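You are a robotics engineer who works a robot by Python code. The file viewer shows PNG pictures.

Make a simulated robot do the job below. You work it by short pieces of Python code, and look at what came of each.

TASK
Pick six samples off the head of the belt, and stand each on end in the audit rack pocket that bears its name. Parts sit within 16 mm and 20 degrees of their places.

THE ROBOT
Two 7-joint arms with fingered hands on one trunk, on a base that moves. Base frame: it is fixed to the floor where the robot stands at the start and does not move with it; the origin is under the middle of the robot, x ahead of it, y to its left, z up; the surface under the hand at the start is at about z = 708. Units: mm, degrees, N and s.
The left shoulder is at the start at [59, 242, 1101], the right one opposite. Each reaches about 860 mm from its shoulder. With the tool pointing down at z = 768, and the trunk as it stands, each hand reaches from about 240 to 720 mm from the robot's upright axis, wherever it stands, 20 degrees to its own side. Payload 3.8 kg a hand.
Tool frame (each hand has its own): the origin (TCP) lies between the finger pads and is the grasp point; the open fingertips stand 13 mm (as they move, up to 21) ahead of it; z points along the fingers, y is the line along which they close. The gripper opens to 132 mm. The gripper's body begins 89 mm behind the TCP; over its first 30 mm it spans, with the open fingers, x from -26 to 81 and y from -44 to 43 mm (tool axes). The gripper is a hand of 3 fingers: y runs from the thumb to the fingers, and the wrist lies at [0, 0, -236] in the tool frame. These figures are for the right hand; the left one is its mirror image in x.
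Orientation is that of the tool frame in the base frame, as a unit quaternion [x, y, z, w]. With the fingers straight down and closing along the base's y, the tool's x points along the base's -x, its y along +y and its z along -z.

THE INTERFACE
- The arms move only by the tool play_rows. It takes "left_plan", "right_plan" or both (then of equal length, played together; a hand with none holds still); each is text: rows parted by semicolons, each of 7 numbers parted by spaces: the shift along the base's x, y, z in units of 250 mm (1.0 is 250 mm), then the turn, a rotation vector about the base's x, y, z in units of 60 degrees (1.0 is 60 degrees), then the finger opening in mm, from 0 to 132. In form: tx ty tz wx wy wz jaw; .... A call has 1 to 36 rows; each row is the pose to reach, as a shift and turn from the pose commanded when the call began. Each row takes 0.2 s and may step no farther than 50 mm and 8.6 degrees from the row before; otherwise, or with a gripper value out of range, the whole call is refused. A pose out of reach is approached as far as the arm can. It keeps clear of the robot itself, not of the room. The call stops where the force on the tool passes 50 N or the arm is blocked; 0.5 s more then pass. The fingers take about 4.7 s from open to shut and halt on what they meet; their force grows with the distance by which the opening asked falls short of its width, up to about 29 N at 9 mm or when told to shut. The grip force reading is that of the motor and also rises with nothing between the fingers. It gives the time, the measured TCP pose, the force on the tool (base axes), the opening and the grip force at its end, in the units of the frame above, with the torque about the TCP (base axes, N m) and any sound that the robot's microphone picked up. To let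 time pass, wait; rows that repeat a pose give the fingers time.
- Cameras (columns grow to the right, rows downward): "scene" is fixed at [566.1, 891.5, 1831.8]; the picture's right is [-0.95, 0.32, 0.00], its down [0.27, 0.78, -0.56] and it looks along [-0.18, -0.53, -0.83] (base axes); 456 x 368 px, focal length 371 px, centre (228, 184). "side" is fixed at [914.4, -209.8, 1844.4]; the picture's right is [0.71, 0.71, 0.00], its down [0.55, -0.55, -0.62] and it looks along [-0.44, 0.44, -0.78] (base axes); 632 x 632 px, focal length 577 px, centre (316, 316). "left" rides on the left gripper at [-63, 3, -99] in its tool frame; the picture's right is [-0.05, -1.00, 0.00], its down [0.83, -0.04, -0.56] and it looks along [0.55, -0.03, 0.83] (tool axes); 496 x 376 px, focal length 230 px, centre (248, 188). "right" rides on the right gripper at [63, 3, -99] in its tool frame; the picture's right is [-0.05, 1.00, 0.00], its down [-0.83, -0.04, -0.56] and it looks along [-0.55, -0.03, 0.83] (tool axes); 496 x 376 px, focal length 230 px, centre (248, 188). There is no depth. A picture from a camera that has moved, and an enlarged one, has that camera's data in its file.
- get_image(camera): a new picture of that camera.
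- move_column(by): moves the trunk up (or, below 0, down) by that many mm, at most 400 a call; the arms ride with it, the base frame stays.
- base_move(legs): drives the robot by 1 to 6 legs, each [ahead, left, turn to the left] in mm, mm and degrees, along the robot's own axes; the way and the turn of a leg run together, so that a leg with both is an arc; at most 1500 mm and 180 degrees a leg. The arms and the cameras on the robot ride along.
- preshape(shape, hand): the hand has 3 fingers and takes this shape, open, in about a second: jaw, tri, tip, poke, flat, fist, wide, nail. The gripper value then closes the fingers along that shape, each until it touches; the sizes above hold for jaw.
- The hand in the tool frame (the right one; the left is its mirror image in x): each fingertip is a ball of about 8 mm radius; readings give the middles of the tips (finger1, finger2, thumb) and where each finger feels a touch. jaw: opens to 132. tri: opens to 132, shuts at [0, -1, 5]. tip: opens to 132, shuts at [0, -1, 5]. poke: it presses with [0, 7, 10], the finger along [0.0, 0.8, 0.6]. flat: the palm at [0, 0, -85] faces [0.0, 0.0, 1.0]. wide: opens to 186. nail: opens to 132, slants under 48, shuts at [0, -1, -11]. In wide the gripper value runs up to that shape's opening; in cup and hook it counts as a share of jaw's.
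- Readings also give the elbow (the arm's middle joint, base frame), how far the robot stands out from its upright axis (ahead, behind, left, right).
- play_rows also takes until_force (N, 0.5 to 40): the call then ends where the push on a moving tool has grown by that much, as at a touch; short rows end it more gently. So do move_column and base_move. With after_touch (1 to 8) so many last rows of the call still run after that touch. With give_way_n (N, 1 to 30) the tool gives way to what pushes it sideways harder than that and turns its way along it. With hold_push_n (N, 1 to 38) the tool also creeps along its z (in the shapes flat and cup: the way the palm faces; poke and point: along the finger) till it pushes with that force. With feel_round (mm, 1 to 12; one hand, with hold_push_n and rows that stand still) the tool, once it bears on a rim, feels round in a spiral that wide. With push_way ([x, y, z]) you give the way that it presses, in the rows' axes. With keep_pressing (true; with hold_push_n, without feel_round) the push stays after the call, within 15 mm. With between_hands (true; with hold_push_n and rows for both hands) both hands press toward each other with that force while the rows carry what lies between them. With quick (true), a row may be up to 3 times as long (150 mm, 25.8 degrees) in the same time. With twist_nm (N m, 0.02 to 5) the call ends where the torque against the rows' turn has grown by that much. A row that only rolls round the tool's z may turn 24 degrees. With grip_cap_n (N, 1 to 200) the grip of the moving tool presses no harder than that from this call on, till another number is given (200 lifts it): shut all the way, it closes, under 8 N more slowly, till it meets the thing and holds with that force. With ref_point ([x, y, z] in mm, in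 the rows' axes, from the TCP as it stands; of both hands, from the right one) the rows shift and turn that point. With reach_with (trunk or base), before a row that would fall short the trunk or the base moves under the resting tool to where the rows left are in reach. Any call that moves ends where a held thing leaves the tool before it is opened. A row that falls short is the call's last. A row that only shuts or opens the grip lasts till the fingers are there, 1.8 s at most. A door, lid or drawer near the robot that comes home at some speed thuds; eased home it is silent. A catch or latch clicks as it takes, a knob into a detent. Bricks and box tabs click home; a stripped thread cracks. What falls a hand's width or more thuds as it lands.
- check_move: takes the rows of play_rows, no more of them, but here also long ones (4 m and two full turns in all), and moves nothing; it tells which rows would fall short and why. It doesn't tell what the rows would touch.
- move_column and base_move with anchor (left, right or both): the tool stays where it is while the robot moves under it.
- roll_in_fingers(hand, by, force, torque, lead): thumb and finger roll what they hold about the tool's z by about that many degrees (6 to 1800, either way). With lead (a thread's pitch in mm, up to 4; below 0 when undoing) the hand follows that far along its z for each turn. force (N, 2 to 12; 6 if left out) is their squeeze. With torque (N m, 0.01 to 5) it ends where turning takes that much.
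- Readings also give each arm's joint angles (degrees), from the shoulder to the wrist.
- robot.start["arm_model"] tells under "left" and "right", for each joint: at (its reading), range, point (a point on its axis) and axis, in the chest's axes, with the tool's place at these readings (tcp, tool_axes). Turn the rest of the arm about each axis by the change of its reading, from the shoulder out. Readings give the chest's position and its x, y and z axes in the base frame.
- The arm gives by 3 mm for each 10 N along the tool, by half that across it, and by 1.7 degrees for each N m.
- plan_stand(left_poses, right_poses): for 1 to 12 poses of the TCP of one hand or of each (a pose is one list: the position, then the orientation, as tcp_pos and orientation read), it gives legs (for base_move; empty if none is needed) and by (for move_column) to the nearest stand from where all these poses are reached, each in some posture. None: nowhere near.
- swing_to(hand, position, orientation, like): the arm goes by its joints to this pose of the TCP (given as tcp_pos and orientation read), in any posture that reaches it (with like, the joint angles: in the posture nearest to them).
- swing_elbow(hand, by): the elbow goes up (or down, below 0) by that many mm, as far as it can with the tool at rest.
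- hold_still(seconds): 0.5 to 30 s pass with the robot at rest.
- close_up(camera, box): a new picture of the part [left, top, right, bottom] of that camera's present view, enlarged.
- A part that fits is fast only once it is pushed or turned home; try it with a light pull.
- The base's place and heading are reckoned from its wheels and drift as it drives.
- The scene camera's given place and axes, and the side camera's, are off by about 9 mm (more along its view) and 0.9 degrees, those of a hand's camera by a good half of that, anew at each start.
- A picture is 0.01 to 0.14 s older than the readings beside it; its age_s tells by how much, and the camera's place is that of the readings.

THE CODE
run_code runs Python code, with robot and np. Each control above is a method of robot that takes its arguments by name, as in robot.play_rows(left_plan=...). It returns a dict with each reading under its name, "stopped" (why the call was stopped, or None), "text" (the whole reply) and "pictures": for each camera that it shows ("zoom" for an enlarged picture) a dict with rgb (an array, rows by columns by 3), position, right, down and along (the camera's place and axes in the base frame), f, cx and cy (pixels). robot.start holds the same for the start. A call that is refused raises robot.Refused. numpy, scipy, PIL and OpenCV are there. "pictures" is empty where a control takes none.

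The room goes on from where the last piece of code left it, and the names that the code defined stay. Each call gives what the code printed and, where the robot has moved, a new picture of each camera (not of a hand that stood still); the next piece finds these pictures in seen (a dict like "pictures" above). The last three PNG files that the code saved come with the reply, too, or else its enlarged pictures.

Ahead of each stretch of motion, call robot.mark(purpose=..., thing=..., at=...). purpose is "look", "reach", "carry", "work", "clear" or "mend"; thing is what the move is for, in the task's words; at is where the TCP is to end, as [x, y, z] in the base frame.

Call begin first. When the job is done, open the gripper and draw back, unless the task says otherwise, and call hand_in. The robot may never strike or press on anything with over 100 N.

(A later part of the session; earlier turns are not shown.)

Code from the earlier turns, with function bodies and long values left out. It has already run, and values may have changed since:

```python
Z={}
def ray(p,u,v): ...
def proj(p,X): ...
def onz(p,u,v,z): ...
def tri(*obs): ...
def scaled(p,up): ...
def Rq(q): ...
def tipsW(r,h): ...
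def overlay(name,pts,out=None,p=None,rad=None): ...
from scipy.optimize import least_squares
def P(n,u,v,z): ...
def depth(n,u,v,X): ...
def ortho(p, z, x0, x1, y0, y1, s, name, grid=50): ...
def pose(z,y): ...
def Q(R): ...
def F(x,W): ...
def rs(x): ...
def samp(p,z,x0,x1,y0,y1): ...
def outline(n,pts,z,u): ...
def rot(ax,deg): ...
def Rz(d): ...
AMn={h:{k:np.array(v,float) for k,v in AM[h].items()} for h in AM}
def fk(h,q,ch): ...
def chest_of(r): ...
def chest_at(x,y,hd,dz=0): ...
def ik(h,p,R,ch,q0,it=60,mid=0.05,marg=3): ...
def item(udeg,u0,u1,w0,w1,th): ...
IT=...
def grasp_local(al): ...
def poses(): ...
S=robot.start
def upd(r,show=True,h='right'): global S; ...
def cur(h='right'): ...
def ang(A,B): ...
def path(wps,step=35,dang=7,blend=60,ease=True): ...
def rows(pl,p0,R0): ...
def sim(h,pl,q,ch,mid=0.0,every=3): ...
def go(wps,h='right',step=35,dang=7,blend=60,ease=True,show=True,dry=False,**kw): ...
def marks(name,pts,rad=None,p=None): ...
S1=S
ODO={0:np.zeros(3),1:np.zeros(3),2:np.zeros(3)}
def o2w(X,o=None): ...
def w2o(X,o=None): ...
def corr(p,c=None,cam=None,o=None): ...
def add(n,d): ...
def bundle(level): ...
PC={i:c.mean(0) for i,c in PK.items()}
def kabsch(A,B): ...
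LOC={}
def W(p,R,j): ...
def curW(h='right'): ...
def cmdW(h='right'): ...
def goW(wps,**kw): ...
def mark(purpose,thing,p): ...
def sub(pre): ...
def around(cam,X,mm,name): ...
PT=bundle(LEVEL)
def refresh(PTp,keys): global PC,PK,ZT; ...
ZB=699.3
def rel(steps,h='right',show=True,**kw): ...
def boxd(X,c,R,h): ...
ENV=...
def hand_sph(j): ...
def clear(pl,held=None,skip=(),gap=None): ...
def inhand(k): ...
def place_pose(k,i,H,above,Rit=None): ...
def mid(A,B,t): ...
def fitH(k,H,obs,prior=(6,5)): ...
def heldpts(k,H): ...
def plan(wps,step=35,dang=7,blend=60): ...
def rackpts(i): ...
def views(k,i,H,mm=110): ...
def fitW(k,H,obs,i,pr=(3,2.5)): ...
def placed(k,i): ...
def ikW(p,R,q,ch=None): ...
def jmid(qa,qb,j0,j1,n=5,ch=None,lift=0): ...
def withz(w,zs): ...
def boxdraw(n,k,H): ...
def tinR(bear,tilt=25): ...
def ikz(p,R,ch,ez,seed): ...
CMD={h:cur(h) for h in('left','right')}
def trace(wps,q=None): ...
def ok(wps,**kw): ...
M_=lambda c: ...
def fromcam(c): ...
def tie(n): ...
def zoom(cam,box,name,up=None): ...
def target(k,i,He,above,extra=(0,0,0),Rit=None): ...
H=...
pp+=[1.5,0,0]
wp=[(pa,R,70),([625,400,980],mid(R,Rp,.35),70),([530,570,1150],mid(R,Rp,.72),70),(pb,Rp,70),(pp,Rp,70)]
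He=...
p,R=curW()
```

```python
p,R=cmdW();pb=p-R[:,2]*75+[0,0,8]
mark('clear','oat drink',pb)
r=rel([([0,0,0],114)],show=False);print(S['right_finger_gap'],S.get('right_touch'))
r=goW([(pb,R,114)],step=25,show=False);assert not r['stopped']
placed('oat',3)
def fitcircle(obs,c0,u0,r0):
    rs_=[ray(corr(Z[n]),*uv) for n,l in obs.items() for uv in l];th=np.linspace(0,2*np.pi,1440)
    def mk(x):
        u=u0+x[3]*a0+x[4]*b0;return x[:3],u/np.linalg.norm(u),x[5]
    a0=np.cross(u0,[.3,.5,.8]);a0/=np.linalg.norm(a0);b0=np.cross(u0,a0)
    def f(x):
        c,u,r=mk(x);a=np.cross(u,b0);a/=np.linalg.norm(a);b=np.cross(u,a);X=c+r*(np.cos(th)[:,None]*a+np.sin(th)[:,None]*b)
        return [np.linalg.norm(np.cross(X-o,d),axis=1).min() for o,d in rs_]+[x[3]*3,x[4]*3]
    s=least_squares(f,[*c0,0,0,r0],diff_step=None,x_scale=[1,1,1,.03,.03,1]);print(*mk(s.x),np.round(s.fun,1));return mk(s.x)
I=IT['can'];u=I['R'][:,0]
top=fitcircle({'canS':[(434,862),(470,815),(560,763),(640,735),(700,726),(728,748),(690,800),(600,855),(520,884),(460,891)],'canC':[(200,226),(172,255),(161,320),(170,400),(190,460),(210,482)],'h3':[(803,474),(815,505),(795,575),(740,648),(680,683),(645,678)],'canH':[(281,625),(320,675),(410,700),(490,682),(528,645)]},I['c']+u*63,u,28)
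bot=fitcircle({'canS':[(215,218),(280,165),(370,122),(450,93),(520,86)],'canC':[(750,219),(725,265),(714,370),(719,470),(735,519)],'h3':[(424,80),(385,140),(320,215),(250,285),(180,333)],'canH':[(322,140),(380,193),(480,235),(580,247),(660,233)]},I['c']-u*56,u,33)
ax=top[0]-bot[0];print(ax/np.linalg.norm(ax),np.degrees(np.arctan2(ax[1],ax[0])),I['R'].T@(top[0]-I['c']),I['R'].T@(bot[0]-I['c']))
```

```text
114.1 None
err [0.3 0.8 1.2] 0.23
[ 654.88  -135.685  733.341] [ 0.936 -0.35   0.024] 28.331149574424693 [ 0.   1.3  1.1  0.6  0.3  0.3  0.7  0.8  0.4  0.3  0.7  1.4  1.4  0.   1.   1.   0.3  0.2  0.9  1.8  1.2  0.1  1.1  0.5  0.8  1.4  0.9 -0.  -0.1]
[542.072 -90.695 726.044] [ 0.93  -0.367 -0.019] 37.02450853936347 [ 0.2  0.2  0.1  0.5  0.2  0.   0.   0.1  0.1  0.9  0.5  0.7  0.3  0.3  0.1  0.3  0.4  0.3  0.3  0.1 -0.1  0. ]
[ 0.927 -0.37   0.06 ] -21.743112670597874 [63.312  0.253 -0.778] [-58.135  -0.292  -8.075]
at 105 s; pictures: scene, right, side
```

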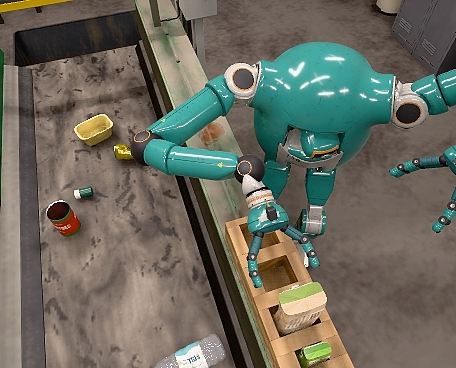

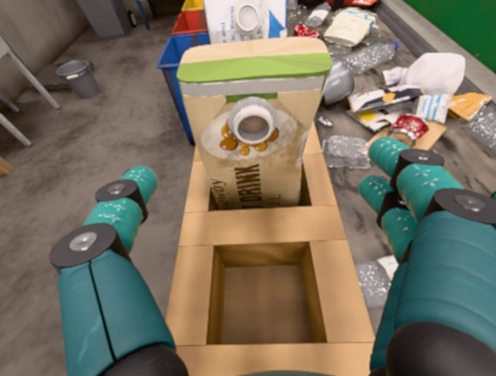

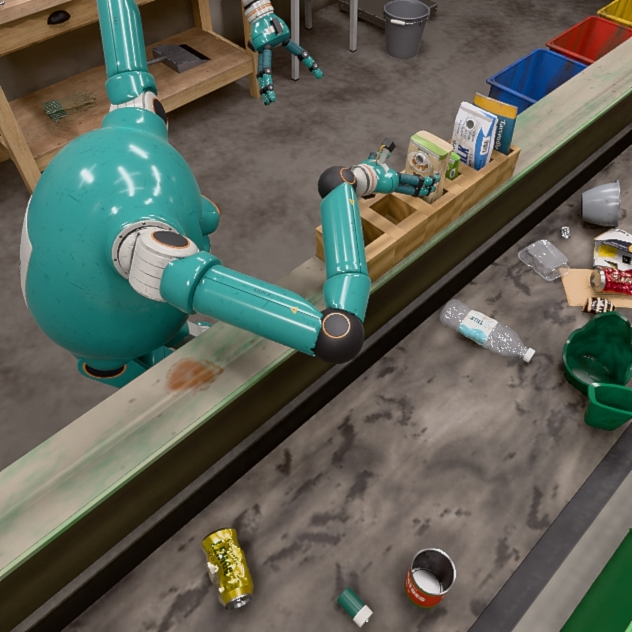

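```python
c1_=dict(S1['pictures']['right']) if S1['pictures'] else dict(Z['h3'],f=229.7,cx=248.,cy=188.)
c1_['st']=0
X,e=tri((corr(Z['e']),343,162),(corr(c1_,cam='right'),234,279));print(X,e,[P('e',*uv,X[2]) for uv in[(258,170),(385,103),(426,155),(305,222)]])
ENV['tub']=(np.array([X[0],X[1],(X[2]+ZB)/2]),np.eye(3),np.array([72,58,(X[2]-ZB)/2+3]))
I['c']=I['c']+[0,0,-2];LOC['can']={n:I['R'].T@(PT[n]-I['c']) for n in sub('can_')}
LOC['can']['can_top']=I['R'].T@(top[0]-I['c'])
Rg=I['R']@grasp_local(22);pg=I['c']+u*30+[2.5,1.5,0];pg[2]=736
pa=pg+[0,10,100];p,R=cmdW();qa=np.array(S['right_joint angles'])
po,Ro,_=W(pa,Rg,0);qb,e,el=ikz(po,Ro,chest_of(S),1150,np.array([-35,75,30,70,110,-80,120.]));print(qb,e)
for nm,w in {'joint':withz(jmid(qa,qb,114,104),[1080,1045,975,900]),
 'slerp':[([x,y,z],mid(R,Rg,t),108) for (x,y,z),t in zip([(520,500,1060),(610,300,980),(635,80,900)],(.25,.55,.8))]}.items():
    wp=w+[(pa,Rg,104),(pg,Rg,104)];print(nm,*trace(wp));clear(plan(wp,10,1.75,40));ok(wp,step=38,blend=40)
    sim('right',plan(wp,38,7,40),qa,chest_of(S))
```

```text
[ 716.9 -271.8  755. ] [1.2, 1.2] [array([ 792.3, -286.4,  755. ]), array([ 668.6, -334.8,  755. ]), array([ 643.5, -253. ,  755. ]), array([ 759.8, -206.6,  755. ])]
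[-56.579  73.329  50.12   76.083 116.74  -87.99  124.685] 1.0575566550266241e-05
joint elb [ 543.  -33. 1169.] max [ 89. 136. -36. 124. 161. -61. 152.] min [  62.   63. -144.   65.   38.  -78.   81.] 90.8
clearance {('hand', 'oat'): (27.4, 0), ('hand', 'can'): (8.6, 107), ('hand', 'tub'): (24.5, 107), ('hand', 'belt'): (15.9, 107)}
right hand would fall short: row 29, 30 (row 29: joint 2, 3 at its end (1 is at the shoulder); short by 4.0 mm and 0.0 degrees; another posture of the arm reaches the last pose; with reach_with the robot looks for a place from which the rows are in reach)
   2 [ 398.  620. 1076.] [ 88.  70. -44. 122.  52. -64. 152.] 0.0 elb [ 563.  187. 1110.] wr [ 386.  414. 1192.]
   5 [ 480.  575. 1078.] [ 89.  79. -40. 113.  75. -70. 149.] 0.0 elb [ 570.  146. 1142.] wr [ 460.  405. 1241.]
   8 [ 537.  486. 1061.] [ 84.  92. -37. 110.  93. -76. 149.] 0.0 elb [ 570.   76. 1166.] wr [ 524.  357. 1259.]
   11 [ 583.  387. 1038.] [ 75. 106. -37. 106. 111. -77. 144.] 0.0 elb [ 549.    8. 1202.] wr [ 589.  299. 1257.]
   14 [ 603.  283. 1002.] [ 67. 124. -48. 107. 129. -70. 135.] 0.0 elb [ 502.  -48. 1257.] wr [ 630.  221. 1229.]
   17 [619. 178. 965.] [ 64. 133. -65. 104. 138. -70. 124.] 0.0 elb [ 471.  -69. 1281.] wr [ 668.  137. 1193.]
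   20 [625.  74. 923.] [ 63. 136. -82. 100. 144. -69. 115.] 0.0 elb [ 457.  -79. 1288.] wr [ 692.   42. 1148.]
   23 [630. -28. 876.] [  62.  133. -100.   90.  151.  -68.  106.] 0.0 elb [ 469.  -81. 1273.] wr [ 709.  -57. 1097.]
   26 [ 634. -107.  810.] [  70.  123. -126.   76.  161.  -65.   95.] 8.1 elb [ 501.  -74. 1227.] wr [ 717. -138. 1029.]
   29 [ 635. -115.  736.] [  65.  108. -139.   65.  161.  -64.   81.] 90.8 elb [ 543.  -33. 1169.] wr [ 732. -148.  968.]
slerp elb [ 543.  -33. 1169.] max [ 86. 140. -34. 128. 161. -34. 157.] min [  62.   64. -144.   65.   37.  -66.   81.] 90.8
clearance {('hand', 'oat'): (28.3, 0), ('hand', 'can'): (8.6, 101), ('hand', 'tub'): (24.5, 101), ('hand', 'belt'): (15.9, 101)}
right hand would fall short: row 28, 29 (row 28: joint 3, 5 at its end (1 is at the shoulder); short by 26.0 mm and 0.0 degrees; another posture of the arm reaches the last pose; with reach_with the robot looks for a place from which the rows are in reach)
   2 [ 400.  601. 1069.] [ 82.  73. -42. 128.  46. -60. 156.] 0.0 elb [ 569.  160. 1102.] wr [ 388.  388. 1170.]
   5 [ 485.  531. 1062.] [ 74.  93. -35. 127.  66. -53. 157.] 0.0 elb [ 571.   62. 1152.] wr [ 459.  336. 1194.]
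   8 [ 545.  446. 1036.] [ 64. 114. -36. 126.  89. -40. 154.] 0.0 elb [ 530.  -19. 1227.] wr [ 513.  278. 1199.]
   11 [590. 352. 998.] [ 64. 129. -51. 123. 117. -35. 138.] 0.0 elb [ 482.  -58. 1276.] wr [ 564.  216. 1190.]
   14 [618. 253. 960.] [ 67. 136. -67. 119. 133. -41. 125.] 0.0 elb [ 456.  -81. 1288.] wr [ 609.  148. 1172.]
   17 [632. 149. 923.] [ 68. 140. -82. 112. 142. -49. 117.] 0.0 elb [ 442.  -94. 1290.] wr [ 645.   72. 1146.]
   20 [639.  45. 886.] [ 67. 138. -95. 101. 148. -57. 110.] 0.0 elb [ 448.  -95. 1283.] wr [ 679.  -10. 1113.]
   23 [636. -60. 851.] [  67.  132. -111.   86.  155.  -64.  102.] 0.0 elb [ 472.  -88. 1261.] wr [ 705.  -98. 1074.]
   26 [ 635. -111.  773.] [  84.  118. -144.   71.  161.  -63.   91.] 19.4 elb [ 517.  -66. 1200.] wr [ 720. -141.  994.]
   28 [ 635. -115.  736.] [  65.  108. -139.   65.  161.  -64.   81.] 90.8 elb [ 543.  -33. 1169.] wr [ 733. -148.  968.]
at 105 s; pictures: scene, side
```

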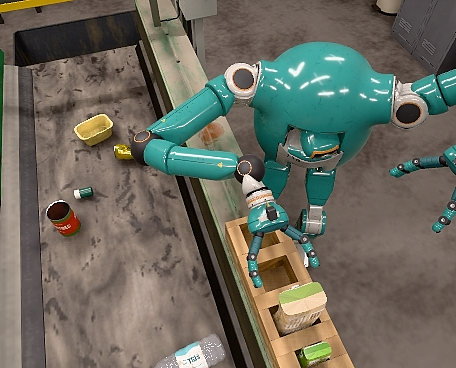

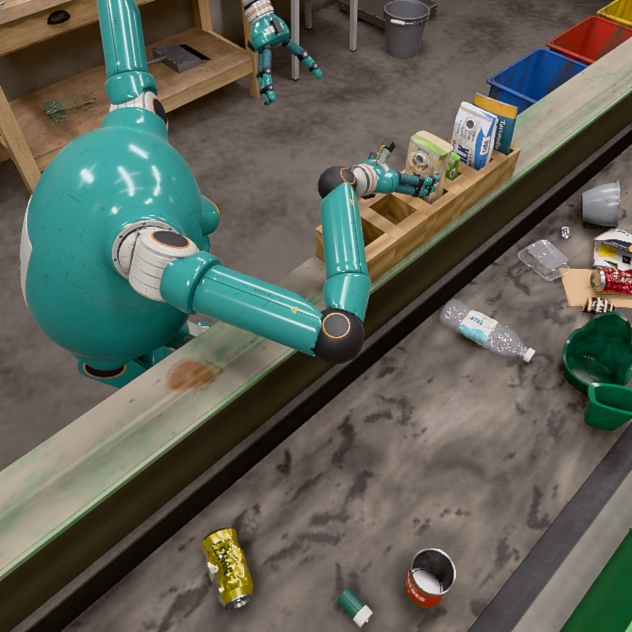

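```python
import itertools
rg=AMn['right']['range']
def score(wps,q=None,start=None):
    q=np.array(S['right_joint angles']) if q is None else q;ch=chest_of(S);Qs=[q];em=0
    pl=plan(wps,38,7,40) if start is None else path([W(np.array(a,float),b,c) for a,b,c in [start]+wps],38,7,40)
    for p_,R_,j in pl:
        q,e,a,pts=ik('right',p_,R_,ch,q,it=4,mid=0);Qs.append(q);em=max(em,e)
    Qs=np.array(Qs);return round(min((Qs-rg[:,0]).min(),(rg[:,1]-Qs).min())),round(em,1),len(pl),round(np.abs(np.diff(Qs,axis=0)).max()),q.round(),pts[3].round()
jm=jmid(qa,qb,114,104);print([w[0].round() for w in jm])
res_=[]
for zs in[(1070,960,860,830),(1070,900,820,820),(1070,1000,900,850),(1080,1045,975,900)]:
  for sh in(0,.1,.2):
    for dx in(0,50):
        w=[]
        for k,(t,z) in enumerate(zip((.2,.4,.6,.8),zs)):
            R_=Rz(ODO[3][2])@fk('right',qa+(qb-qa)*min(1,t+sh),chest_of(S))[1]
            w.append((np.array([jm[k][0][0]+dx*np.sin(np.pi*t),jm[k][0][1],z]),R_,108))
        w+=[(pa,Rg,104),(pg,Rg,104)];s_=score(w);res_.append((s_,w));print(len(res_)-1,zs,sh,dx,*s_)
```

```text
[array([492., 570., 902.]), array([580., 402., 761.]), array([615., 196., 702.]), array([622.,  11., 735.])]
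0 (1070, 960, 860, 830) 0 0 3 91.7 30 13 [  67.  108. -141.   65.  161.  -64.   81.] [ 543.  -32. 1169.]
1 (1070, 960, 860, 830) 0 50 3 91.7 31 13 [  67.  108. -141.   65.  161.  -64.   81.] [ 543.  -33. 1169.]
2 (1070, 960, 860, 830) 0.1 0 3 91.7 33 13 [  67.  108. -141.   65.  161.  -64.   81.] [ 543.  -32. 1169.]
3 (1070, 960, 860, 830) 0.1 50 3 91.5 33 13 [  67.  108. -141.   65.  161.  -64.   81.] [ 543.  -33. 1169.]
4 (1070, 960, 860, 830) 0.2 0 3 91.7 35 13 [  67.  108. -141.   65.  161.  -64.   81.] [ 543.  -32. 1169.]
5 (1070, 960, 860, 830) 0.2 50 3 91.5 35 13 [  67.  108. -141.   65.  161.  -64.   81.] [ 543.  -33. 1169.]
6 (1070, 900, 820, 820) 0 0 3 91.7 31 13 [  67.  108. -141.   65.  161.  -64.   81.] [ 543.  -33. 1169.]
7 (1070, 900, 820, 820) 0 50 3 91.3 31 13 [  66.  108. -140.   65.  161.  -64.   81.] [ 543.  -33. 1169.]
8 (1070, 900, 820, 820) 0.1 0 3 91.6 33 13 [  67.  108. -141.   65.  161.  -64.   81.] [ 543.  -33. 1169.]
9 (1070, 900, 820, 820) 0.1 50 3 91.2 34 13 [  66.  108. -140.   65.  161.  -64.   81.] [ 543.  -33. 1169.]
10 (1070, 900, 820, 820) 0.2 0 3 91.7 36 13 [  67.  108. -141.   65.  161.  -64.   81.] [ 543.  -33. 1169.]
11 (1070, 900, 820, 820) 0.2 50 3 91.2 36 13 [  66.  108. -140.   65.  161.  -64.   81.] [ 543.  -33. 1169.]
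12 (1070, 1000, 900, 850) 0 0 3 91.7 30 13 [  67.  107. -142.   65.  161.  -64.   81.] [ 544.  -32. 1169.]
13 (1070, 1000, 900, 850) 0 50 3 91.7 30 13 [  67.  108. -141.   65.  161.  -64.   81.] [ 543.  -32. 1169.]
14 (1070, 1000, 900, 850) 0.1 0 3 91.7 32 13 [  67.  107. -142.   65.  161.  -64.   81.] [ 544.  -32. 1169.]
15 (1070, 1000, 900, 850) 0.1 50 3 91.7 33 13 [  67.  108. -141.   65.  161.  -64.   81.] [ 543.  -32. 1169.]
16 (1070, 1000, 900, 850) 0.2 0 3 91.7 35 13 [  67.  107. -142.   65.  161.  -64.   81.] [ 544.  -32. 1169.]
17 (1070, 1000, 900, 850) 0.2 50 3 91.7 35 13 [  67.  108. -141.   65.  161.  -64.   81.] [ 543.  -32. 1169.]
18 (1080, 1045, 975, 900) 0 0 3 91.6 30 14 [  67.  107. -142.   65.  161.  -64.   81.] [ 544.  -32. 1168.]
19 (1080, 1045, 975, 900) 0 50 3 91.7 30 14 [  67.  107. -142.   65.  161.  -64.   81.] [ 544.  -32. 1168.]
20 (1080, 1045, 975, 900) 0.1 0 3 91.6 32 14 [  67.  107. -142.   65.  161.  -64.   81.] [ 544.  -32. 1168.]
21 (1080, 1045, 975, 900) 0.1 50 3 91.7 33 14 [  67.  107. -141.   65.  161.  -64.   81.] [ 544.  -32. 1168.]
22 (1080, 1045, 975, 900) 0.2 0 3 91.7 35 14 [  67.  107. -141.   65.  161.  -64.   81.] [ 544.  -32. 1168.]
23 (1080, 1045, 975, 900) 0.2 50 3 91.7 35 13 [  67.  107. -142.   65.  161.  -64.   81.] [ 544.  -32. 1168.]
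at 105 s; pictures: none, as the robot has not moved
```

```python
w1=[(np.array([480,575,1078.]),jm[0][1],110),(np.array([575,420,1040.]),jm[1][1],104)]
s_=score(w1);print(*s_);q1=s_[4];clear(plan(w1,10,1.75,40));ok(w1,step=38,blend=40)
pa=pg+[0,10,120];po,Ro,_=W(pa,Rg,0);qb,e,el=ikz(po,Ro,chest_of(S),1130,np.array([-35,75,30,70,110,-80,120.]));print(qb,e,el)
def jclear(qa,qb,j,held=None,skip=()):
    global S
    pl=[(*fk('right',qa+(qb-qa)*t,chest_of(S))[:2],j) for t in np.linspace(0,1,41)]
    print([o2w(a[0]).round().tolist() for a in pl[::5]])
    S_=S
    for k in range(0,41,5):
        S=dict(S_);S['right_joint angles']=qa+(qb-qa)*k/40;clear(pl[k:k+1],held,skip)
    S=S_
jclear(q1,qb,104)
print(*score([(pg,Rg,104)],qb,(pa,Rg,104)))
```

```text
19 0.0 13 7 [ 79.  98. -37. 104. 104. -81. 148.] [ 564.   44. 1178.]
clearance {('hand', 'oat'): (27.4, 0)}
every row is in reach
[-51.319  69.538  56.002  76.988 109.873 -96.148 127.895] 1.4204136592604193e-05 [ 429.102 -196.754 1130.   ]
[[579.0, 417.0, 1036.0], [586.0, 400.0, 984.0], [595.0, 368.0, 932.0], [605.0, 322.0, 885.0], [616.0, 259.0, 844.0], [625.0, 181.0, 815.0], [631.0, 89.0, 804.0], [632.0, -12.0, 816.0], [626.0, -112.0, 856.0]]
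clearance {}
clearance {}
clearance {}
clearance {}
clearance {}
clearance {}
clearance {}
clearance {('hand', 'can'): (26.3, 0)}
clearance {}
15 0.0 6 6 [-36.  68.  34.  68. 105. -86. 122.] [ 442. -183. 1067.]
at 105 s; pictures: scene, side
```

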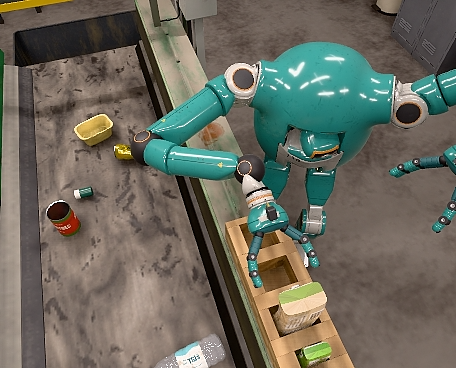

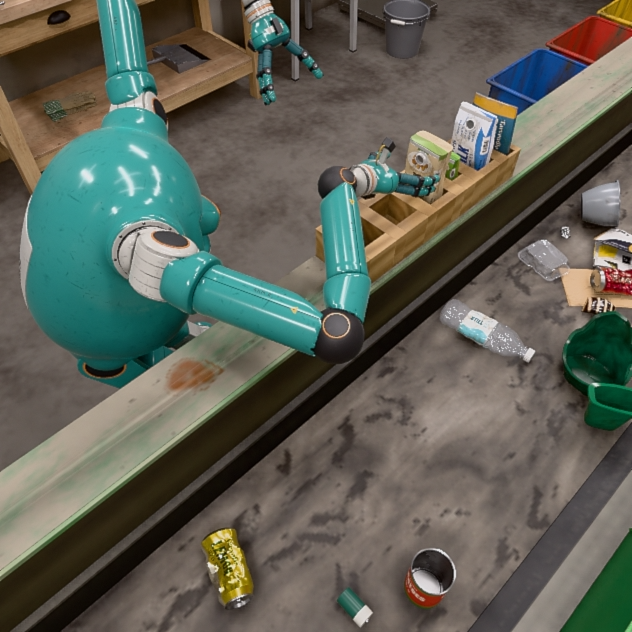

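```python
mark('reach','lemon can',pg)
r=goW(w1,step=38,blend=40,show=False);assert not r['stopped']
q1=np.array(S['right_joint angles']);print(q1)
for off,ez in[((0,60,150),1150),((0,40,160),1165),((0,100,150),1150)]:
    pa=pg+off;po,Ro,_=W(pa,Rg,0);qb,e,el=ikz(po,Ro,chest_of(S),ez,np.array([-35,75,30,70,110,-80,120.]));print(off,qb,el)
    print([o2w(fk('right',q1+(qb-q1)*t,chest_of(S))[0]).round().tolist() for t in np.linspace(0,1,9)])
    print(*score([(pg+[0,5,70],Rg,104),(pg,Rg,104)],qb,(pa,Rg,104)))
```

```text
err [ 1.6 -2.2  0.7] 0.31
[ 78.4  97.9 -35.5 104.1 104.2 -81.3 147.4]
(0, 60, 150) [-55.082  72.743  61.24   83.148 113.873 -95.836 136.157] [ 438.17  -187.851 1150.   ]
[[576.0, 418.0, 1041.0], [580.0, 399.0, 990.0], [586.0, 367.0, 942.0], [594.0, 323.0, 899.0], [604.0, 264.0, 864.0], [613.0, 193.0, 841.0], [621.0, 110.0, 834.0], [626.0, 23.0, 848.0], [626.0, -62.0, 886.0]]
11 0.0 7 6 [-37.  69.  33.  68. 108. -84. 121.] [ 446. -182. 1075.]
(0, 40, 160) [-59.847  72.767  62.912  80.943 116.163 -95.566 132.21 ] [ 433.299 -189.31  1165.   ]
[[576.0, 418.0, 1041.0], [581.0, 397.0, 988.0], [587.0, 364.0, 938.0], [596.0, 316.0, 893.0], [605.0, 254.0, 858.0], [615.0, 178.0, 836.0], [622.0, 93.0, 833.0], [626.0, 3.0, 852.0], [626.0, -82.0, 896.0]]
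6 0.0 7 7 [-39.  71.  30.  68. 111. -82. 120.] [ 450. -179. 1085.]
(0, 100, 150) [-53.539  75.355  60.79   86.595 114.843 -94.109 142.139] [ 450.199 -177.673 1150.   ]
[[576.0, 418.0, 1041.0], [579.0, 399.0, 992.0], [583.0, 369.0, 947.0], [590.0, 327.0, 906.0], [598.0, 273.0, 874.0], [608.0, 208.0, 852.0], [616.0, 134.0, 845.0], [623.0, 55.0, 855.0], [626.0, -22.0, 886.0]]
12 0.0 8 6 [-37.  70.  32.  68. 108. -84. 121.] [ 446. -182. 1076.]
at 108 s; pictures: scene, right, side
```

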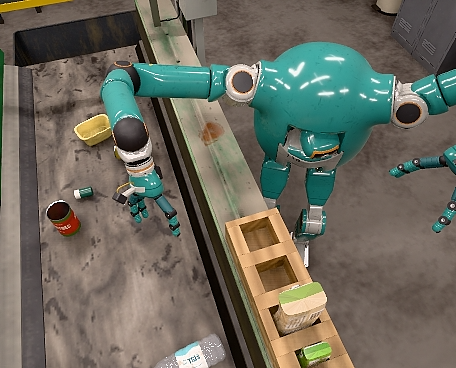

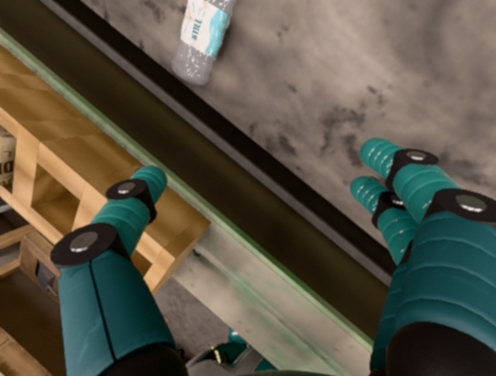

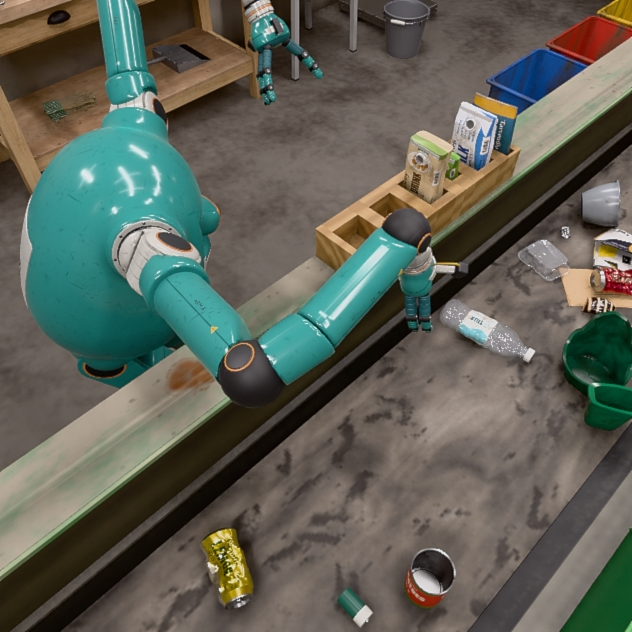

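```python
pa=pg+[0,80,150];po,Ro,_=W(pa,Rg,0);qb,e,el=ikz(po,Ro,chest_of(S),1150,np.array([-35,75,30,70,110,-80,120.]))
r=upd(robot.swing_to(hand='right',position=[float(a) for a in po],orientation=Q(Ro),like=[float(a) for a in qb]))
CMD['right']=cur() if r['stopped'] else (po,Ro)
print(qb,cur()[0]-po,ang(cur()[1],Ro))
wp=[(pg+[0,5,70],Rg,104),(pg,Rg,104)];print(*score(wp));clear(plan(wp,10,1.75,30));ok(wp,step=28,blend=30)
```

```text
stopped: None t 113.5
   right_tcp_pos [633.4, -34.6, 886.6]
   right_orientation [0.965, -0.18, -0.187, -0.035]
   right_ft_force [0.0, 0.3, -0.2]
   right_wrist_torque [-0.01, -0.03, 0.0]
   right_finger_gap 104.8
   right_grasp_force 0.1
   right_shape jaw
   right_fingertips [[12.2, 59.9, 4.5], [-12.2, 60.3, 5.9], [0.5, -60.9, 5.4]]
   right_joint angles [-52.8, 73.3, 61.0, 85.1, 113.1, -96.0, 139.6]
   right_elbow [441.5, -183.7, 1143.3]
   trunk travel left (down, up) [-410.0, 72.0]
   robot x, y, heading [8.8, 151.4, 60.8]
   chest position [22.6, 174.1, 1111.5]
[-54.374  73.967  61.088  85.    114.359 -94.983 139.2  ] [0.146 0.556 0.6  ] 0.1241104247820295
13 0.0 7 6 [-36.  69.  33.  68. 106. -85. 122.] [ 444. -182. 1071.]
clearance {('hand', 'can'): (8.6, 19), ('hand', 'tub'): (24.5, 19), ('hand', 'belt'): (15.9, 19)}
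every row is in reach
at 113 s; pictures: scene, right, side
```

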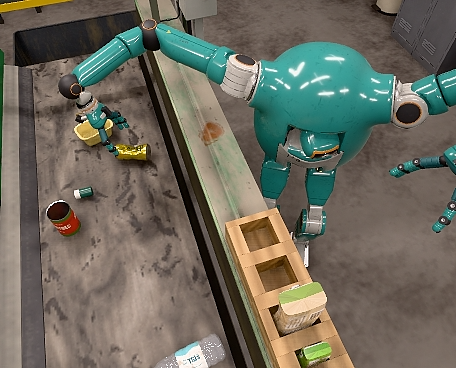

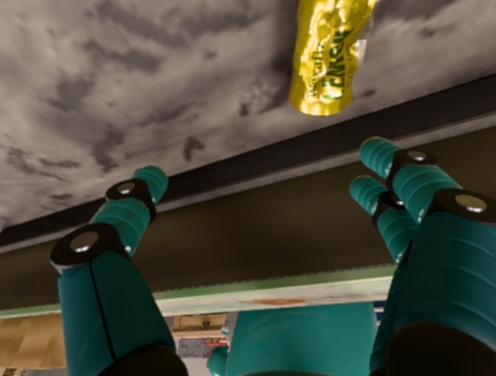

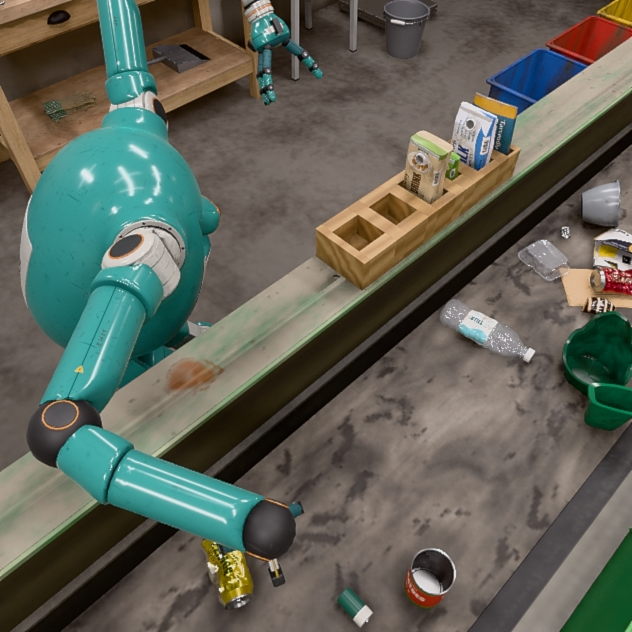

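```python
for m,o in {'N1':[('canS',524,509),('canC',386,317),('h3',581,488)],'N2':[('canS',436,553),('canC',403,278),('h3',541,516)],'L2':[('canS',412,195),('canC',660,303),('h3',339,314)]}.items():
    X,e=tri(*[(corr(Z[n]),a,b) for n,a,b in o]);print(m,X,e);PT['can_'+m]=X;LOC['can']['can_'+m]=I['R'].T@(X-I['c'])
PT['can_top']=top[0]
r=goW(wp,step=28,blend=30)
zoom('right',[110,70,410,297],'h10');marks('h10',sub('can'))
around('scene',curW()[0]+[-25,0,0],85,'t9');marks('t9',dict(enumerate(o2w(tipsW(S,'right')))),8)
```

```text
N1 [ 614.2 -112.   754.8] [0.2, 0.2, 0.4]
N2 [ 609.  -126.9  749.8] [1.6, 0.4, 1.6]
L2 [558.1 -91.7 759.5] [0.4, 1.0, 1.0]
stopped: None t 115.7
   right_tcp_pos [634.5, -115.4, 735.2]
   right_orientation [0.965, -0.18, -0.187, -0.035]
   right_ft_force [-0.2, 0.1, 1.0]
   right_wrist_torque [0.04, -0.01, 0.01]
   right_finger_gap 104.8
   right_grasp_force 0.0
   right_shape jaw
   right_fingertips [[12.2, 59.9, 4.5], [-12.2, 60.3, 5.9], [0.5, -60.9, 5.4]]
   right_joint angles [-35.3, 67.7, 34.1, 68.1, 104.5, -86.2, 121.5]
   right_elbow [439.1, -184.1, 1063.7]
   right joints allow a turn about the tool's z of [50.0, -290.0]
   trunk travel left (down, up) [-410.0, 72.0]
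   robot x, y, heading [8.8, 151.4, 60.8]
   chest position [22.7, 174.0, 1111.5]
err [-0.1 -0.3 -0.8] 0.12
h10 can_L1 [580. 626.]
h10 can_W [422. 629.]
h10 can_d [536. 449.]
h10 can_N1 [472. 515.]
h10 can_N2 [564. 483.]
h10 can_L2 [491. 647.]
h10 can_top [507. 212.]
t9 0 [376. 238.]
t9 1 [465. 218.]
t9 2 [315. 624.]
at 116 s; pictures: scene, right, side, h10.png, t9.png
```

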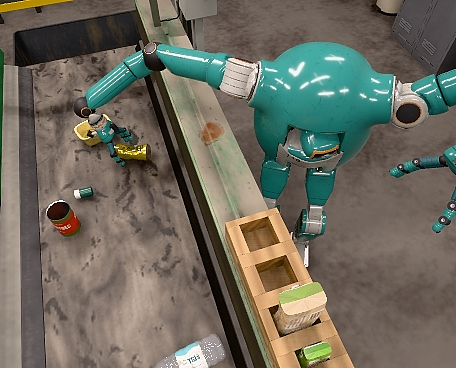

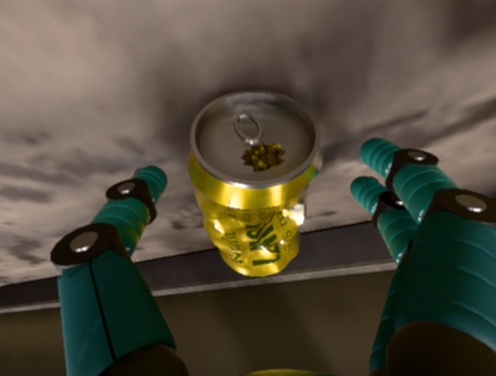

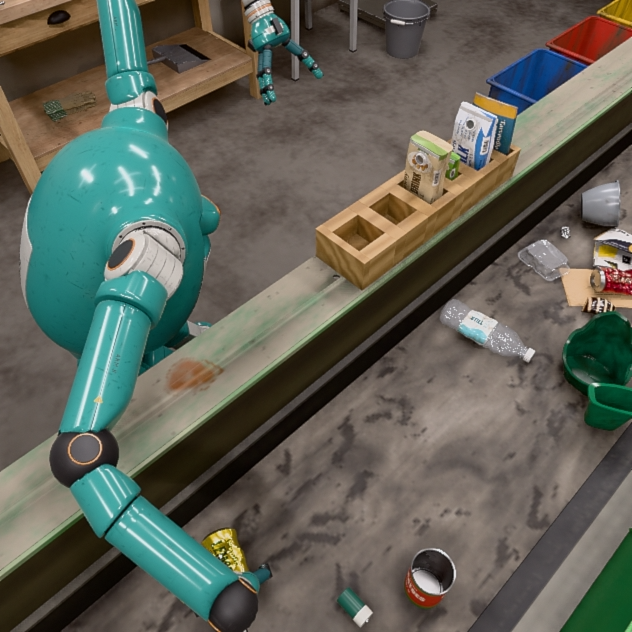

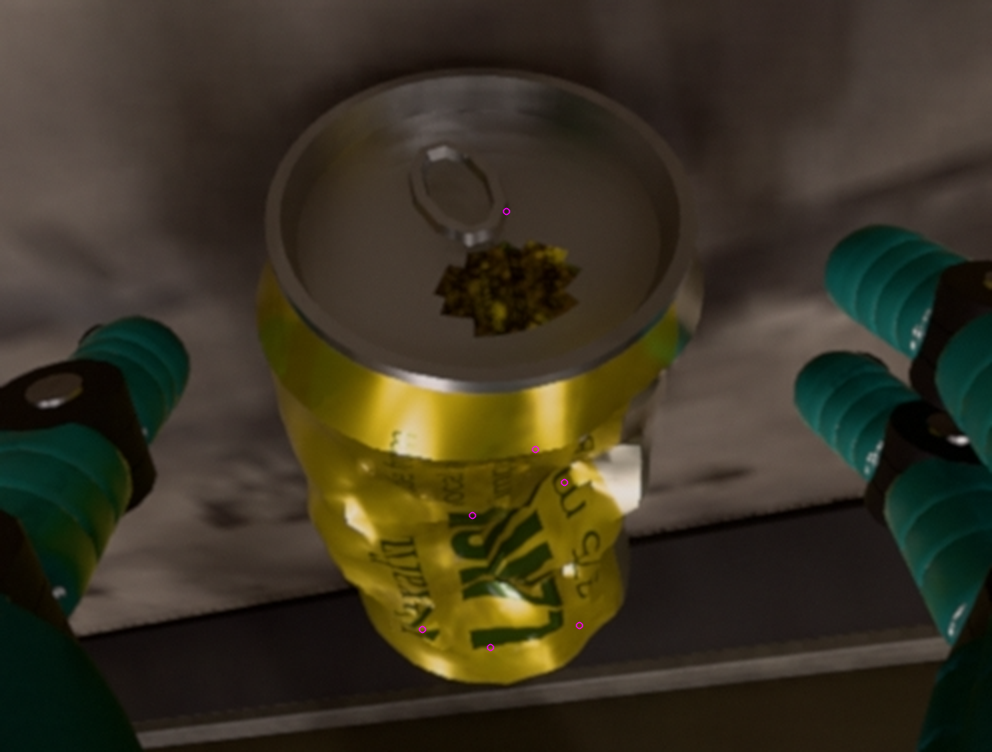

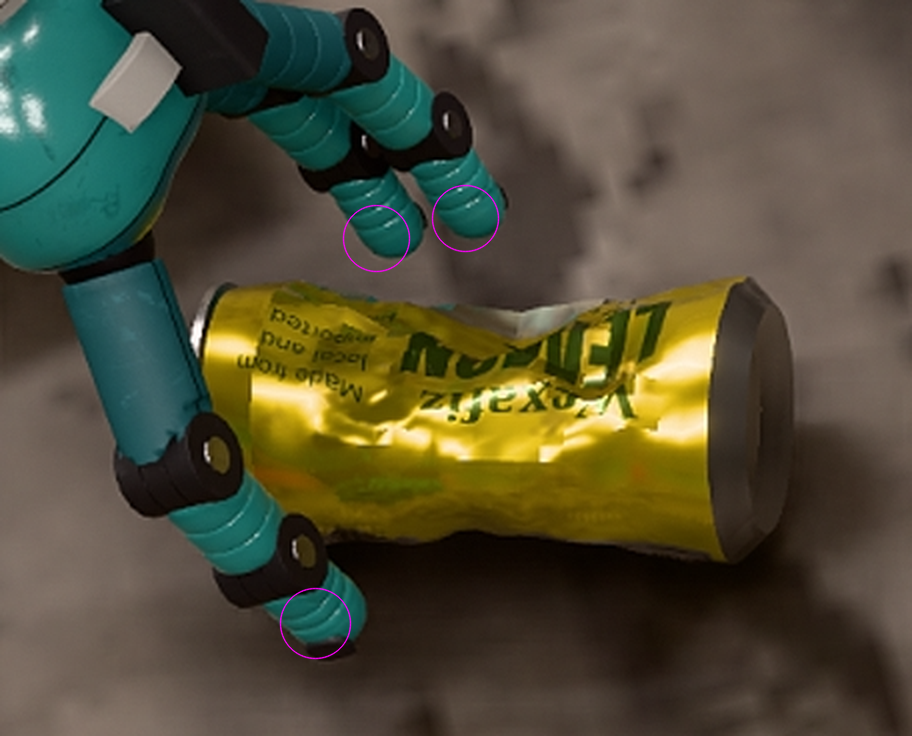

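```python
H0=fitH('can',inhand('can'),{'h10':dict(top=(481,211),L1=(563,626),L2=(473,648),N1=(449,513),W=(403,629))},prior=(5,.7));print(H0[0])
r=rel([([0,0,-1],98),([0,0,-1],50)],grip_cap_n=11)
zoom('right',[110,70,410,297],'h11');marks('h11',heldpts('can',H0))
around('scene',curW()[0]+[-25,0,0],85,'t9');marks('t9',sub('can'))
```

```text
dH [ 0.415 -3.793 -0.158 -0.002 -0.101  0.281] res mm [-0.1 -0.2 -0.2  0.   0.  -0.1  0.   0.3  0.3  0. ]
[-27.876  -1.684  14.558]
stopped: None t 117.6
   right_tcp_pos [634.9, -116.1, 734.3]
   right_orientation [0.965, -0.18, -0.187, -0.035]
   right_ft_force [0.3, -0.6, -0.1]
   right_wrist_torque [0.02, 0.02, 0.0]
   right_finger_gap 60.0
   right_grasp_force 11.4
   right_shape jaw
   right_fingertips [[12.6, 32.7, 4.9], [-12.0, 34.2, 5.2], [0.6, -44.4, 3.7]]
   right_touch [[11.6, 28.5, 5.5], [-10.9, 29.1, 7.0], [0.1, -36.3, 3.6]]
   right_joint angles [-35.0, 67.7, 33.8, 68.0, 104.4, -86.1, 121.5]
   right_elbow [446.1, -184.8, 1065.6]
   right joints allow a turn about the tool's z of [50.0, -290.0]
   trunk travel left (down, up) [-410.0, 72.0]
   robot x, y, heading [8.8, 151.4, 60.8]
   chest position [22.7, 174.0, 1111.5]
h11 can_L1 [562. 626.]
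h11 can_W [404. 629.]
h11 can_d [507. 448.]
h11 can_top [480. 210.]
h11 can_N1 [449. 515.]
h11 can_N2 [542. 482.]
h11 can_L2 [473. 647.]
t9 can_L1 [683. 300.]
t9 can_W [645. 418.]
t9 can_d [277. 319.]
t9 can_N1 [406. 368.]
t9 can_N2 [421. 331.]
t9 can_L2 [663. 355.]
t9 can_top [233. 402.]
at 118 s; pictures: scene, right, side, h11.png, t9.png
```

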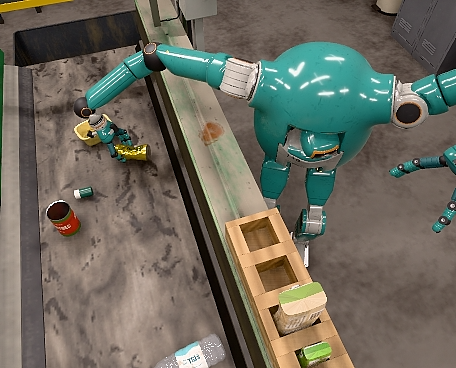

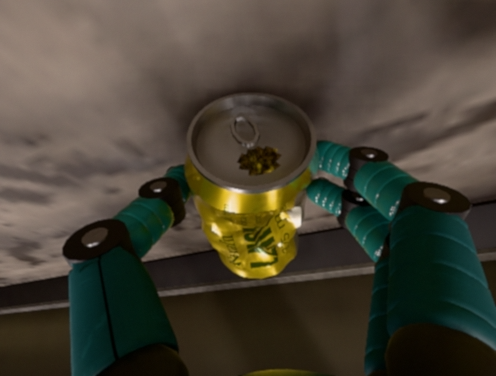

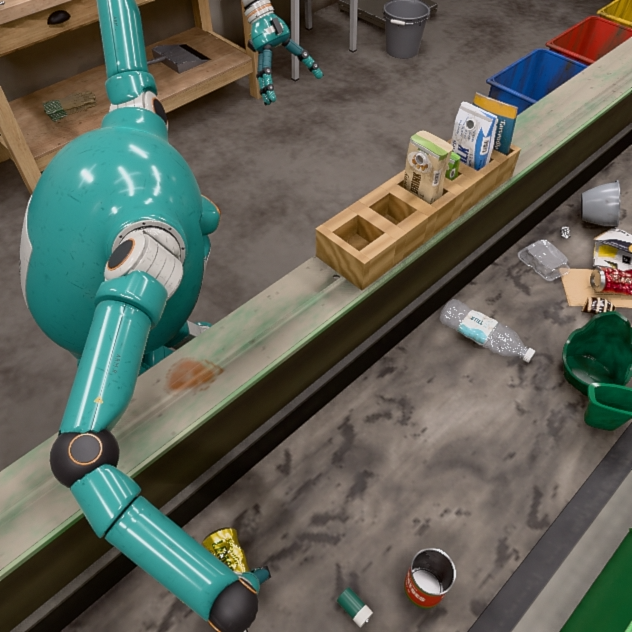

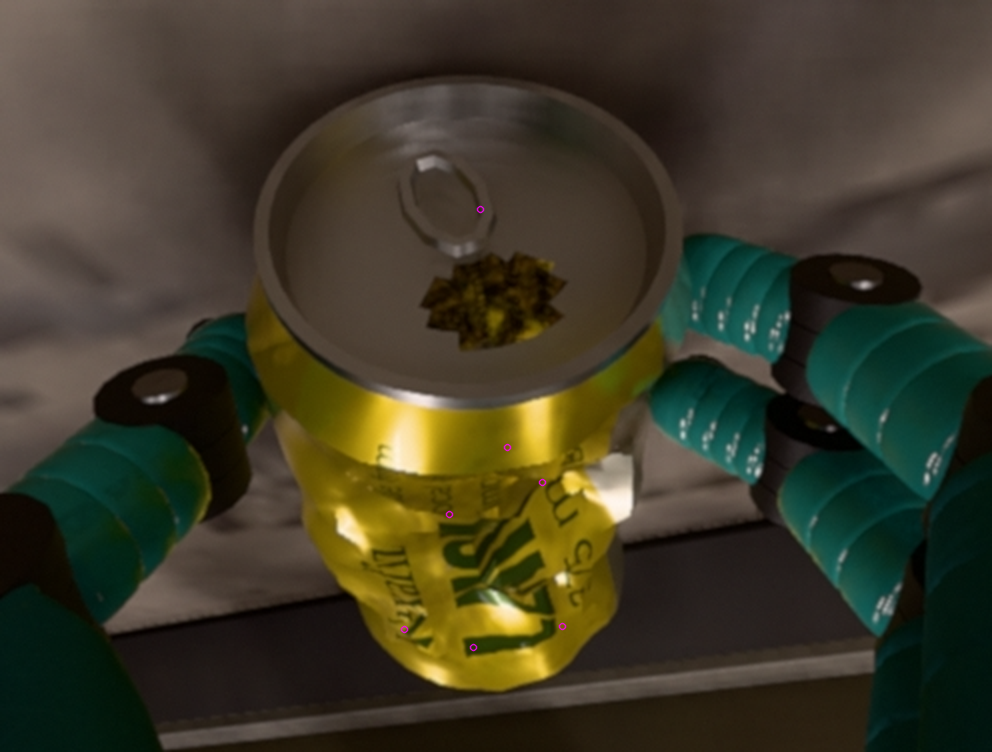

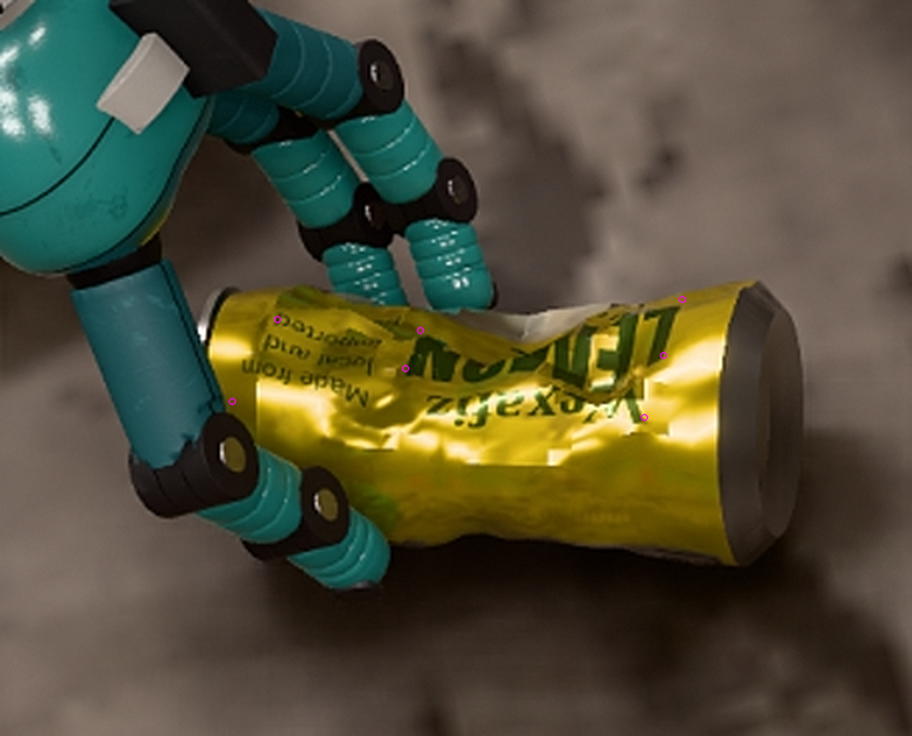

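```python
H=fitH('can',H0,{'h11':dict(top=(468,223),L1=(555,634),L2=(465,656),N1=(438,522),W=(394,638))},prior=(4,.7))
pp,Rp=place_pose('can',2,H,16);pp+=[1.5,-1.5,0];p,R=cmdW()
pb=pp+[25,-20,22]
up=[(p+[0,5,70],R,50),(p+[0,80,150],R,50)]
wp=up+[([x,y,z],mid(R,Rp,t),50) for (x,y,z),t in zip([(625,200,990),(550,450,1100)],(.25,.6))]+[(pb,Rp,50),(pp,Rp,50)]
sim('right',plan(wp+[(pp-[0,0,82],Rp,50)],36,7,40),np.array(S['right_joint angles']),chest_of(S),every=2);ok(wp,step=36,blend=40)
clear(plan(wp,10,1.75,40),('can',H),['can'],64)
```

```text
dH [-1.187 -1.89  -1.126  0.057 -0.175  0.116] res mm [-0.1 -0.2 -0.2  0.1 -0.1 -0.1  0.1  0.4  0.4 -0.2]
   1 [ 635. -113.  770.] [-41.  69.  40.  72. 107. -88. 124.] 0.0 elb [ 438. -189. 1088.] wr [ 717. -144.  989.]
   3 [634. -86. 830.] [-49.  70.  51.  79. 110. -92. 130.] 0.0 elb [ 436. -192. 1121.] wr [ 717. -118. 1050.]
   5 [633. -36. 879.] [-52.  73.  60.  86. 113. -95. 139.] 0.0 elb [ 442. -186. 1141.] wr [ 714.  -69. 1099.]
   7 [632.  25. 911.] [-52.  74.  67.  94. 113. -94. 144.] 0.0 elb [ 449. -180. 1147.] wr [ 697.  -14. 1135.]
   9 [630.  89. 939.] [-50.  78.  71. 100. 113. -91. 148.] 0.0 elb [ 462. -166. 1150.] wr [ 678.   41. 1165.]
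   11 [629. 154. 967.] [-47.  83.  74. 103. 112. -87. 151.] 0.0 elb [ 482. -144. 1157.] wr [ 659.   94. 1194.]
   13 [623. 217. 995.] [-44.  89.  76. 106. 111. -83. 153.] 0.0 elb [ 500. -118. 1166.] wr [ 637.  143. 1219.]
   15 [ 605.  279. 1022.] [-42.  94.  78. 110. 108. -78. 154.] 0.0 elb [ 514.  -93. 1177.] wr [ 601.  186. 1239.]
   17 [ 585.  340. 1049.] [-40. 100.  79. 112. 105. -72. 155.] 0.0 elb [ 526.  -61. 1192.] wr [ 567.  228. 1256.]
   19 [ 566.  402. 1076.] [-38. 108.  79. 112. 101. -66. 154.] 0.0 elb [ 534.  -25. 1210.] wr [ 537.  269. 1270.]
   21 [ 540.  457. 1099.] [-38. 114.  79. 112.  96. -59. 153.] 0.0 elb [ 536.   10. 1227.] wr [ 506.  303. 1275.]
   23 [ 497.  495. 1106.] [-38. 118.  79. 118.  86. -51. 156.] 0.0 elb [ 536.   30. 1235.] wr [ 462.  319. 1260.]
   25 [ 450.  530. 1111.] [-38. 123.  78. 122.  72. -45. 161.] 0.0 elb [ 534.   57. 1244.] wr [ 423.  335. 1241.]
   27 [ 404.  565. 1116.] [-40. 130.  78. 124.  57. -40. 166.] 0.0 elb [ 529.   92. 1251.] wr [ 389.  354. 1222.]
   29 [ 359.  600. 1108.] [-47. 137.  83. 123.  42. -40. 169.] 0.0 elb [ 525.  137. 1244.] wr [ 357.  380. 1196.]
   31 [ 343.  612. 1051.] [-63. 143.  94. 124.  28. -46. 169.] 32.5 elb [ 529.  169. 1203.] wr [ 335.  392. 1157.]
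   33 [ 343.  612. 1016.] [-63. 144.  92. 124.  19. -47. 169.] 71.1 elb [ 527.  176. 1201.] wr [ 327.  391. 1145.]
every row is in reach
clearance {('hand', 'belt'): (18.2, 0), ('hand', 'tub'): (37.1, 0), ('item', 'rail'): (58.9, 6), ('item', 'belt'): (4.5, 0), ('item', 'tub'): (51.0, 0), ('item', 'rack'): (15.9, 108), ('item', 'oat'): (42.7, 108), ('hand', 'oat'): (56.1, 108)}
at 118 s; pictures: scene, side
```

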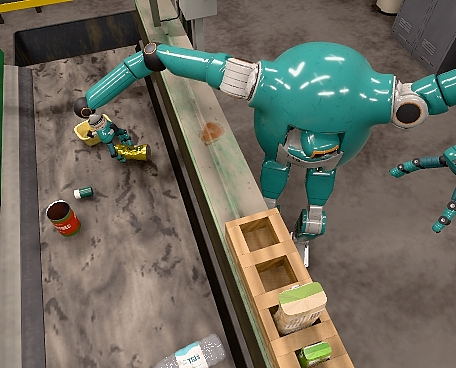

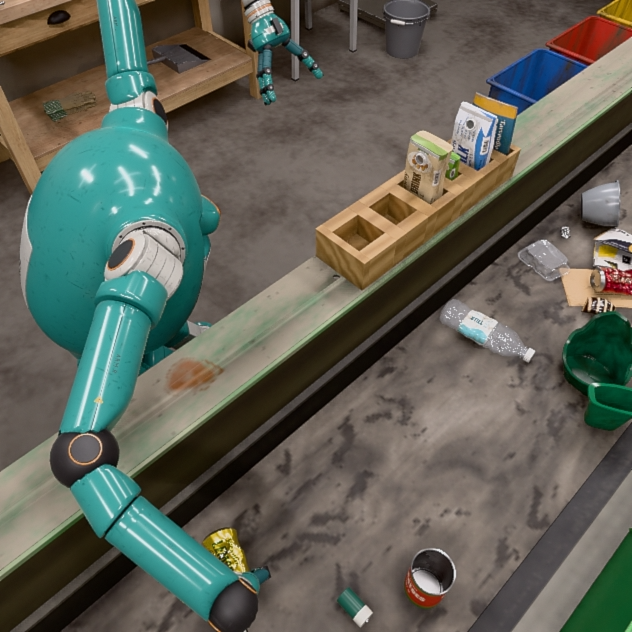

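```python
up=[(p+[0,5,70],R,50),(p+[0,90,155],R,50)]
qs=score(up)[4]
for ps,t,ez in[((545,460,1105),.55,1170),((500,510,1115),.65,1160),((560,430,1080),.5,1170)]:
    Rs=mid(R,Rp,t);po,Ro,_=W(np.array(ps,float),Rs,0);qe,e,el=ikz(po,Ro,chest_of(S),ez,np.array([85,90,-40,110,90,-70,150.]));print(ps,qe.round(),e,el.round())
    jclear(qs,qe,64,('can',H),['can'])
    print(*score([(pb,Rp,50),(pp,Rp,50),(pp-[0,0,82],Rp,50)],qe,(ps,Rs,50)))
```

```text
(545, 460, 1105) [ 79.  94. -25. 113.  92. -80. 161.] 1.024867946166465e-05 [ 568.   60. 1170.]
[[626.0, -31.0, 892.0], [627.0, 50.0, 862.0], [624.0, 135.0, 854.0], [617.0, 216.0, 866.0], [606.0, 290.0, 895.0], [593.0, 353.0, 937.0], [578.0, 402.0, 988.0], [561.0, 438.0, 1045.0], [545.0, 460.0, 1105.0]]
clearance {}
clearance {}
clearance {}
clearance {}
clearance {}
clearance {}
clearance {}
clearance {}
clearance {}
11 0.0 14 6 [ 75.  62. -45. 131.  27. -62. 150.] [ 553.  190. 1038.]
(500, 510, 1115) [ 87.  86. -31. 118.  81. -78. 161.] 7.903163733732273e-06 [ 572.  103. 1160.]
[[626.0, -31.0, 892.0], [626.0, 48.0, 856.0], [623.0, 137.0, 842.0], [614.0, 226.0, 851.0], [600.0, 309.0, 880.0], [581.0, 381.0, 925.0], [557.0, 440.0, 982.0], [530.0, 483.0, 1046.0], [500.0, 510.0, 1115.0]]
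clearance {}
clearance {}
clearance {}
clearance {}
clearance {}
clearance {('item', 'ledge'): (57.0, 0)}
clearance {('item', 'ledge'): (48.7, 0), ('item', 'rack'): (43.1, 0)}
clearance {('item', 'rack'): (33.7, 0)}
clearance {('item', 'rack'): (53.6, 0)}
11 0.0 12 7 [ 76.  63. -47. 131.  27. -61. 152.] [ 555.  190. 1046.]
(560, 430, 1080) [ 66.  98. -16. 113.  96. -79. 162.] 3.4874396977647666e-05 [ 563.   31. 1170.]
[[626.0, -31.0, 892.0], [628.0, 47.0, 866.0], [626.0, 127.0, 860.0], [620.0, 203.0, 872.0], [610.0, 271.0, 897.0], [599.0, 329.0, 934.0], [586.0, 374.0, 978.0], [573.0, 408.0, 1028.0], [560.0, 430.0, 1080.0]]
clearance {}
clearance {}
clearance {}
clearance {}
clearance {}
clearance {}
clearance {}
clearance {}
clearance {}
10 0.0 15 6 [ 73.  60. -42. 131.  28. -63. 148.] [ 549.  191. 1026.]
at 118 s; pictures: none, as the robot has not moved
```

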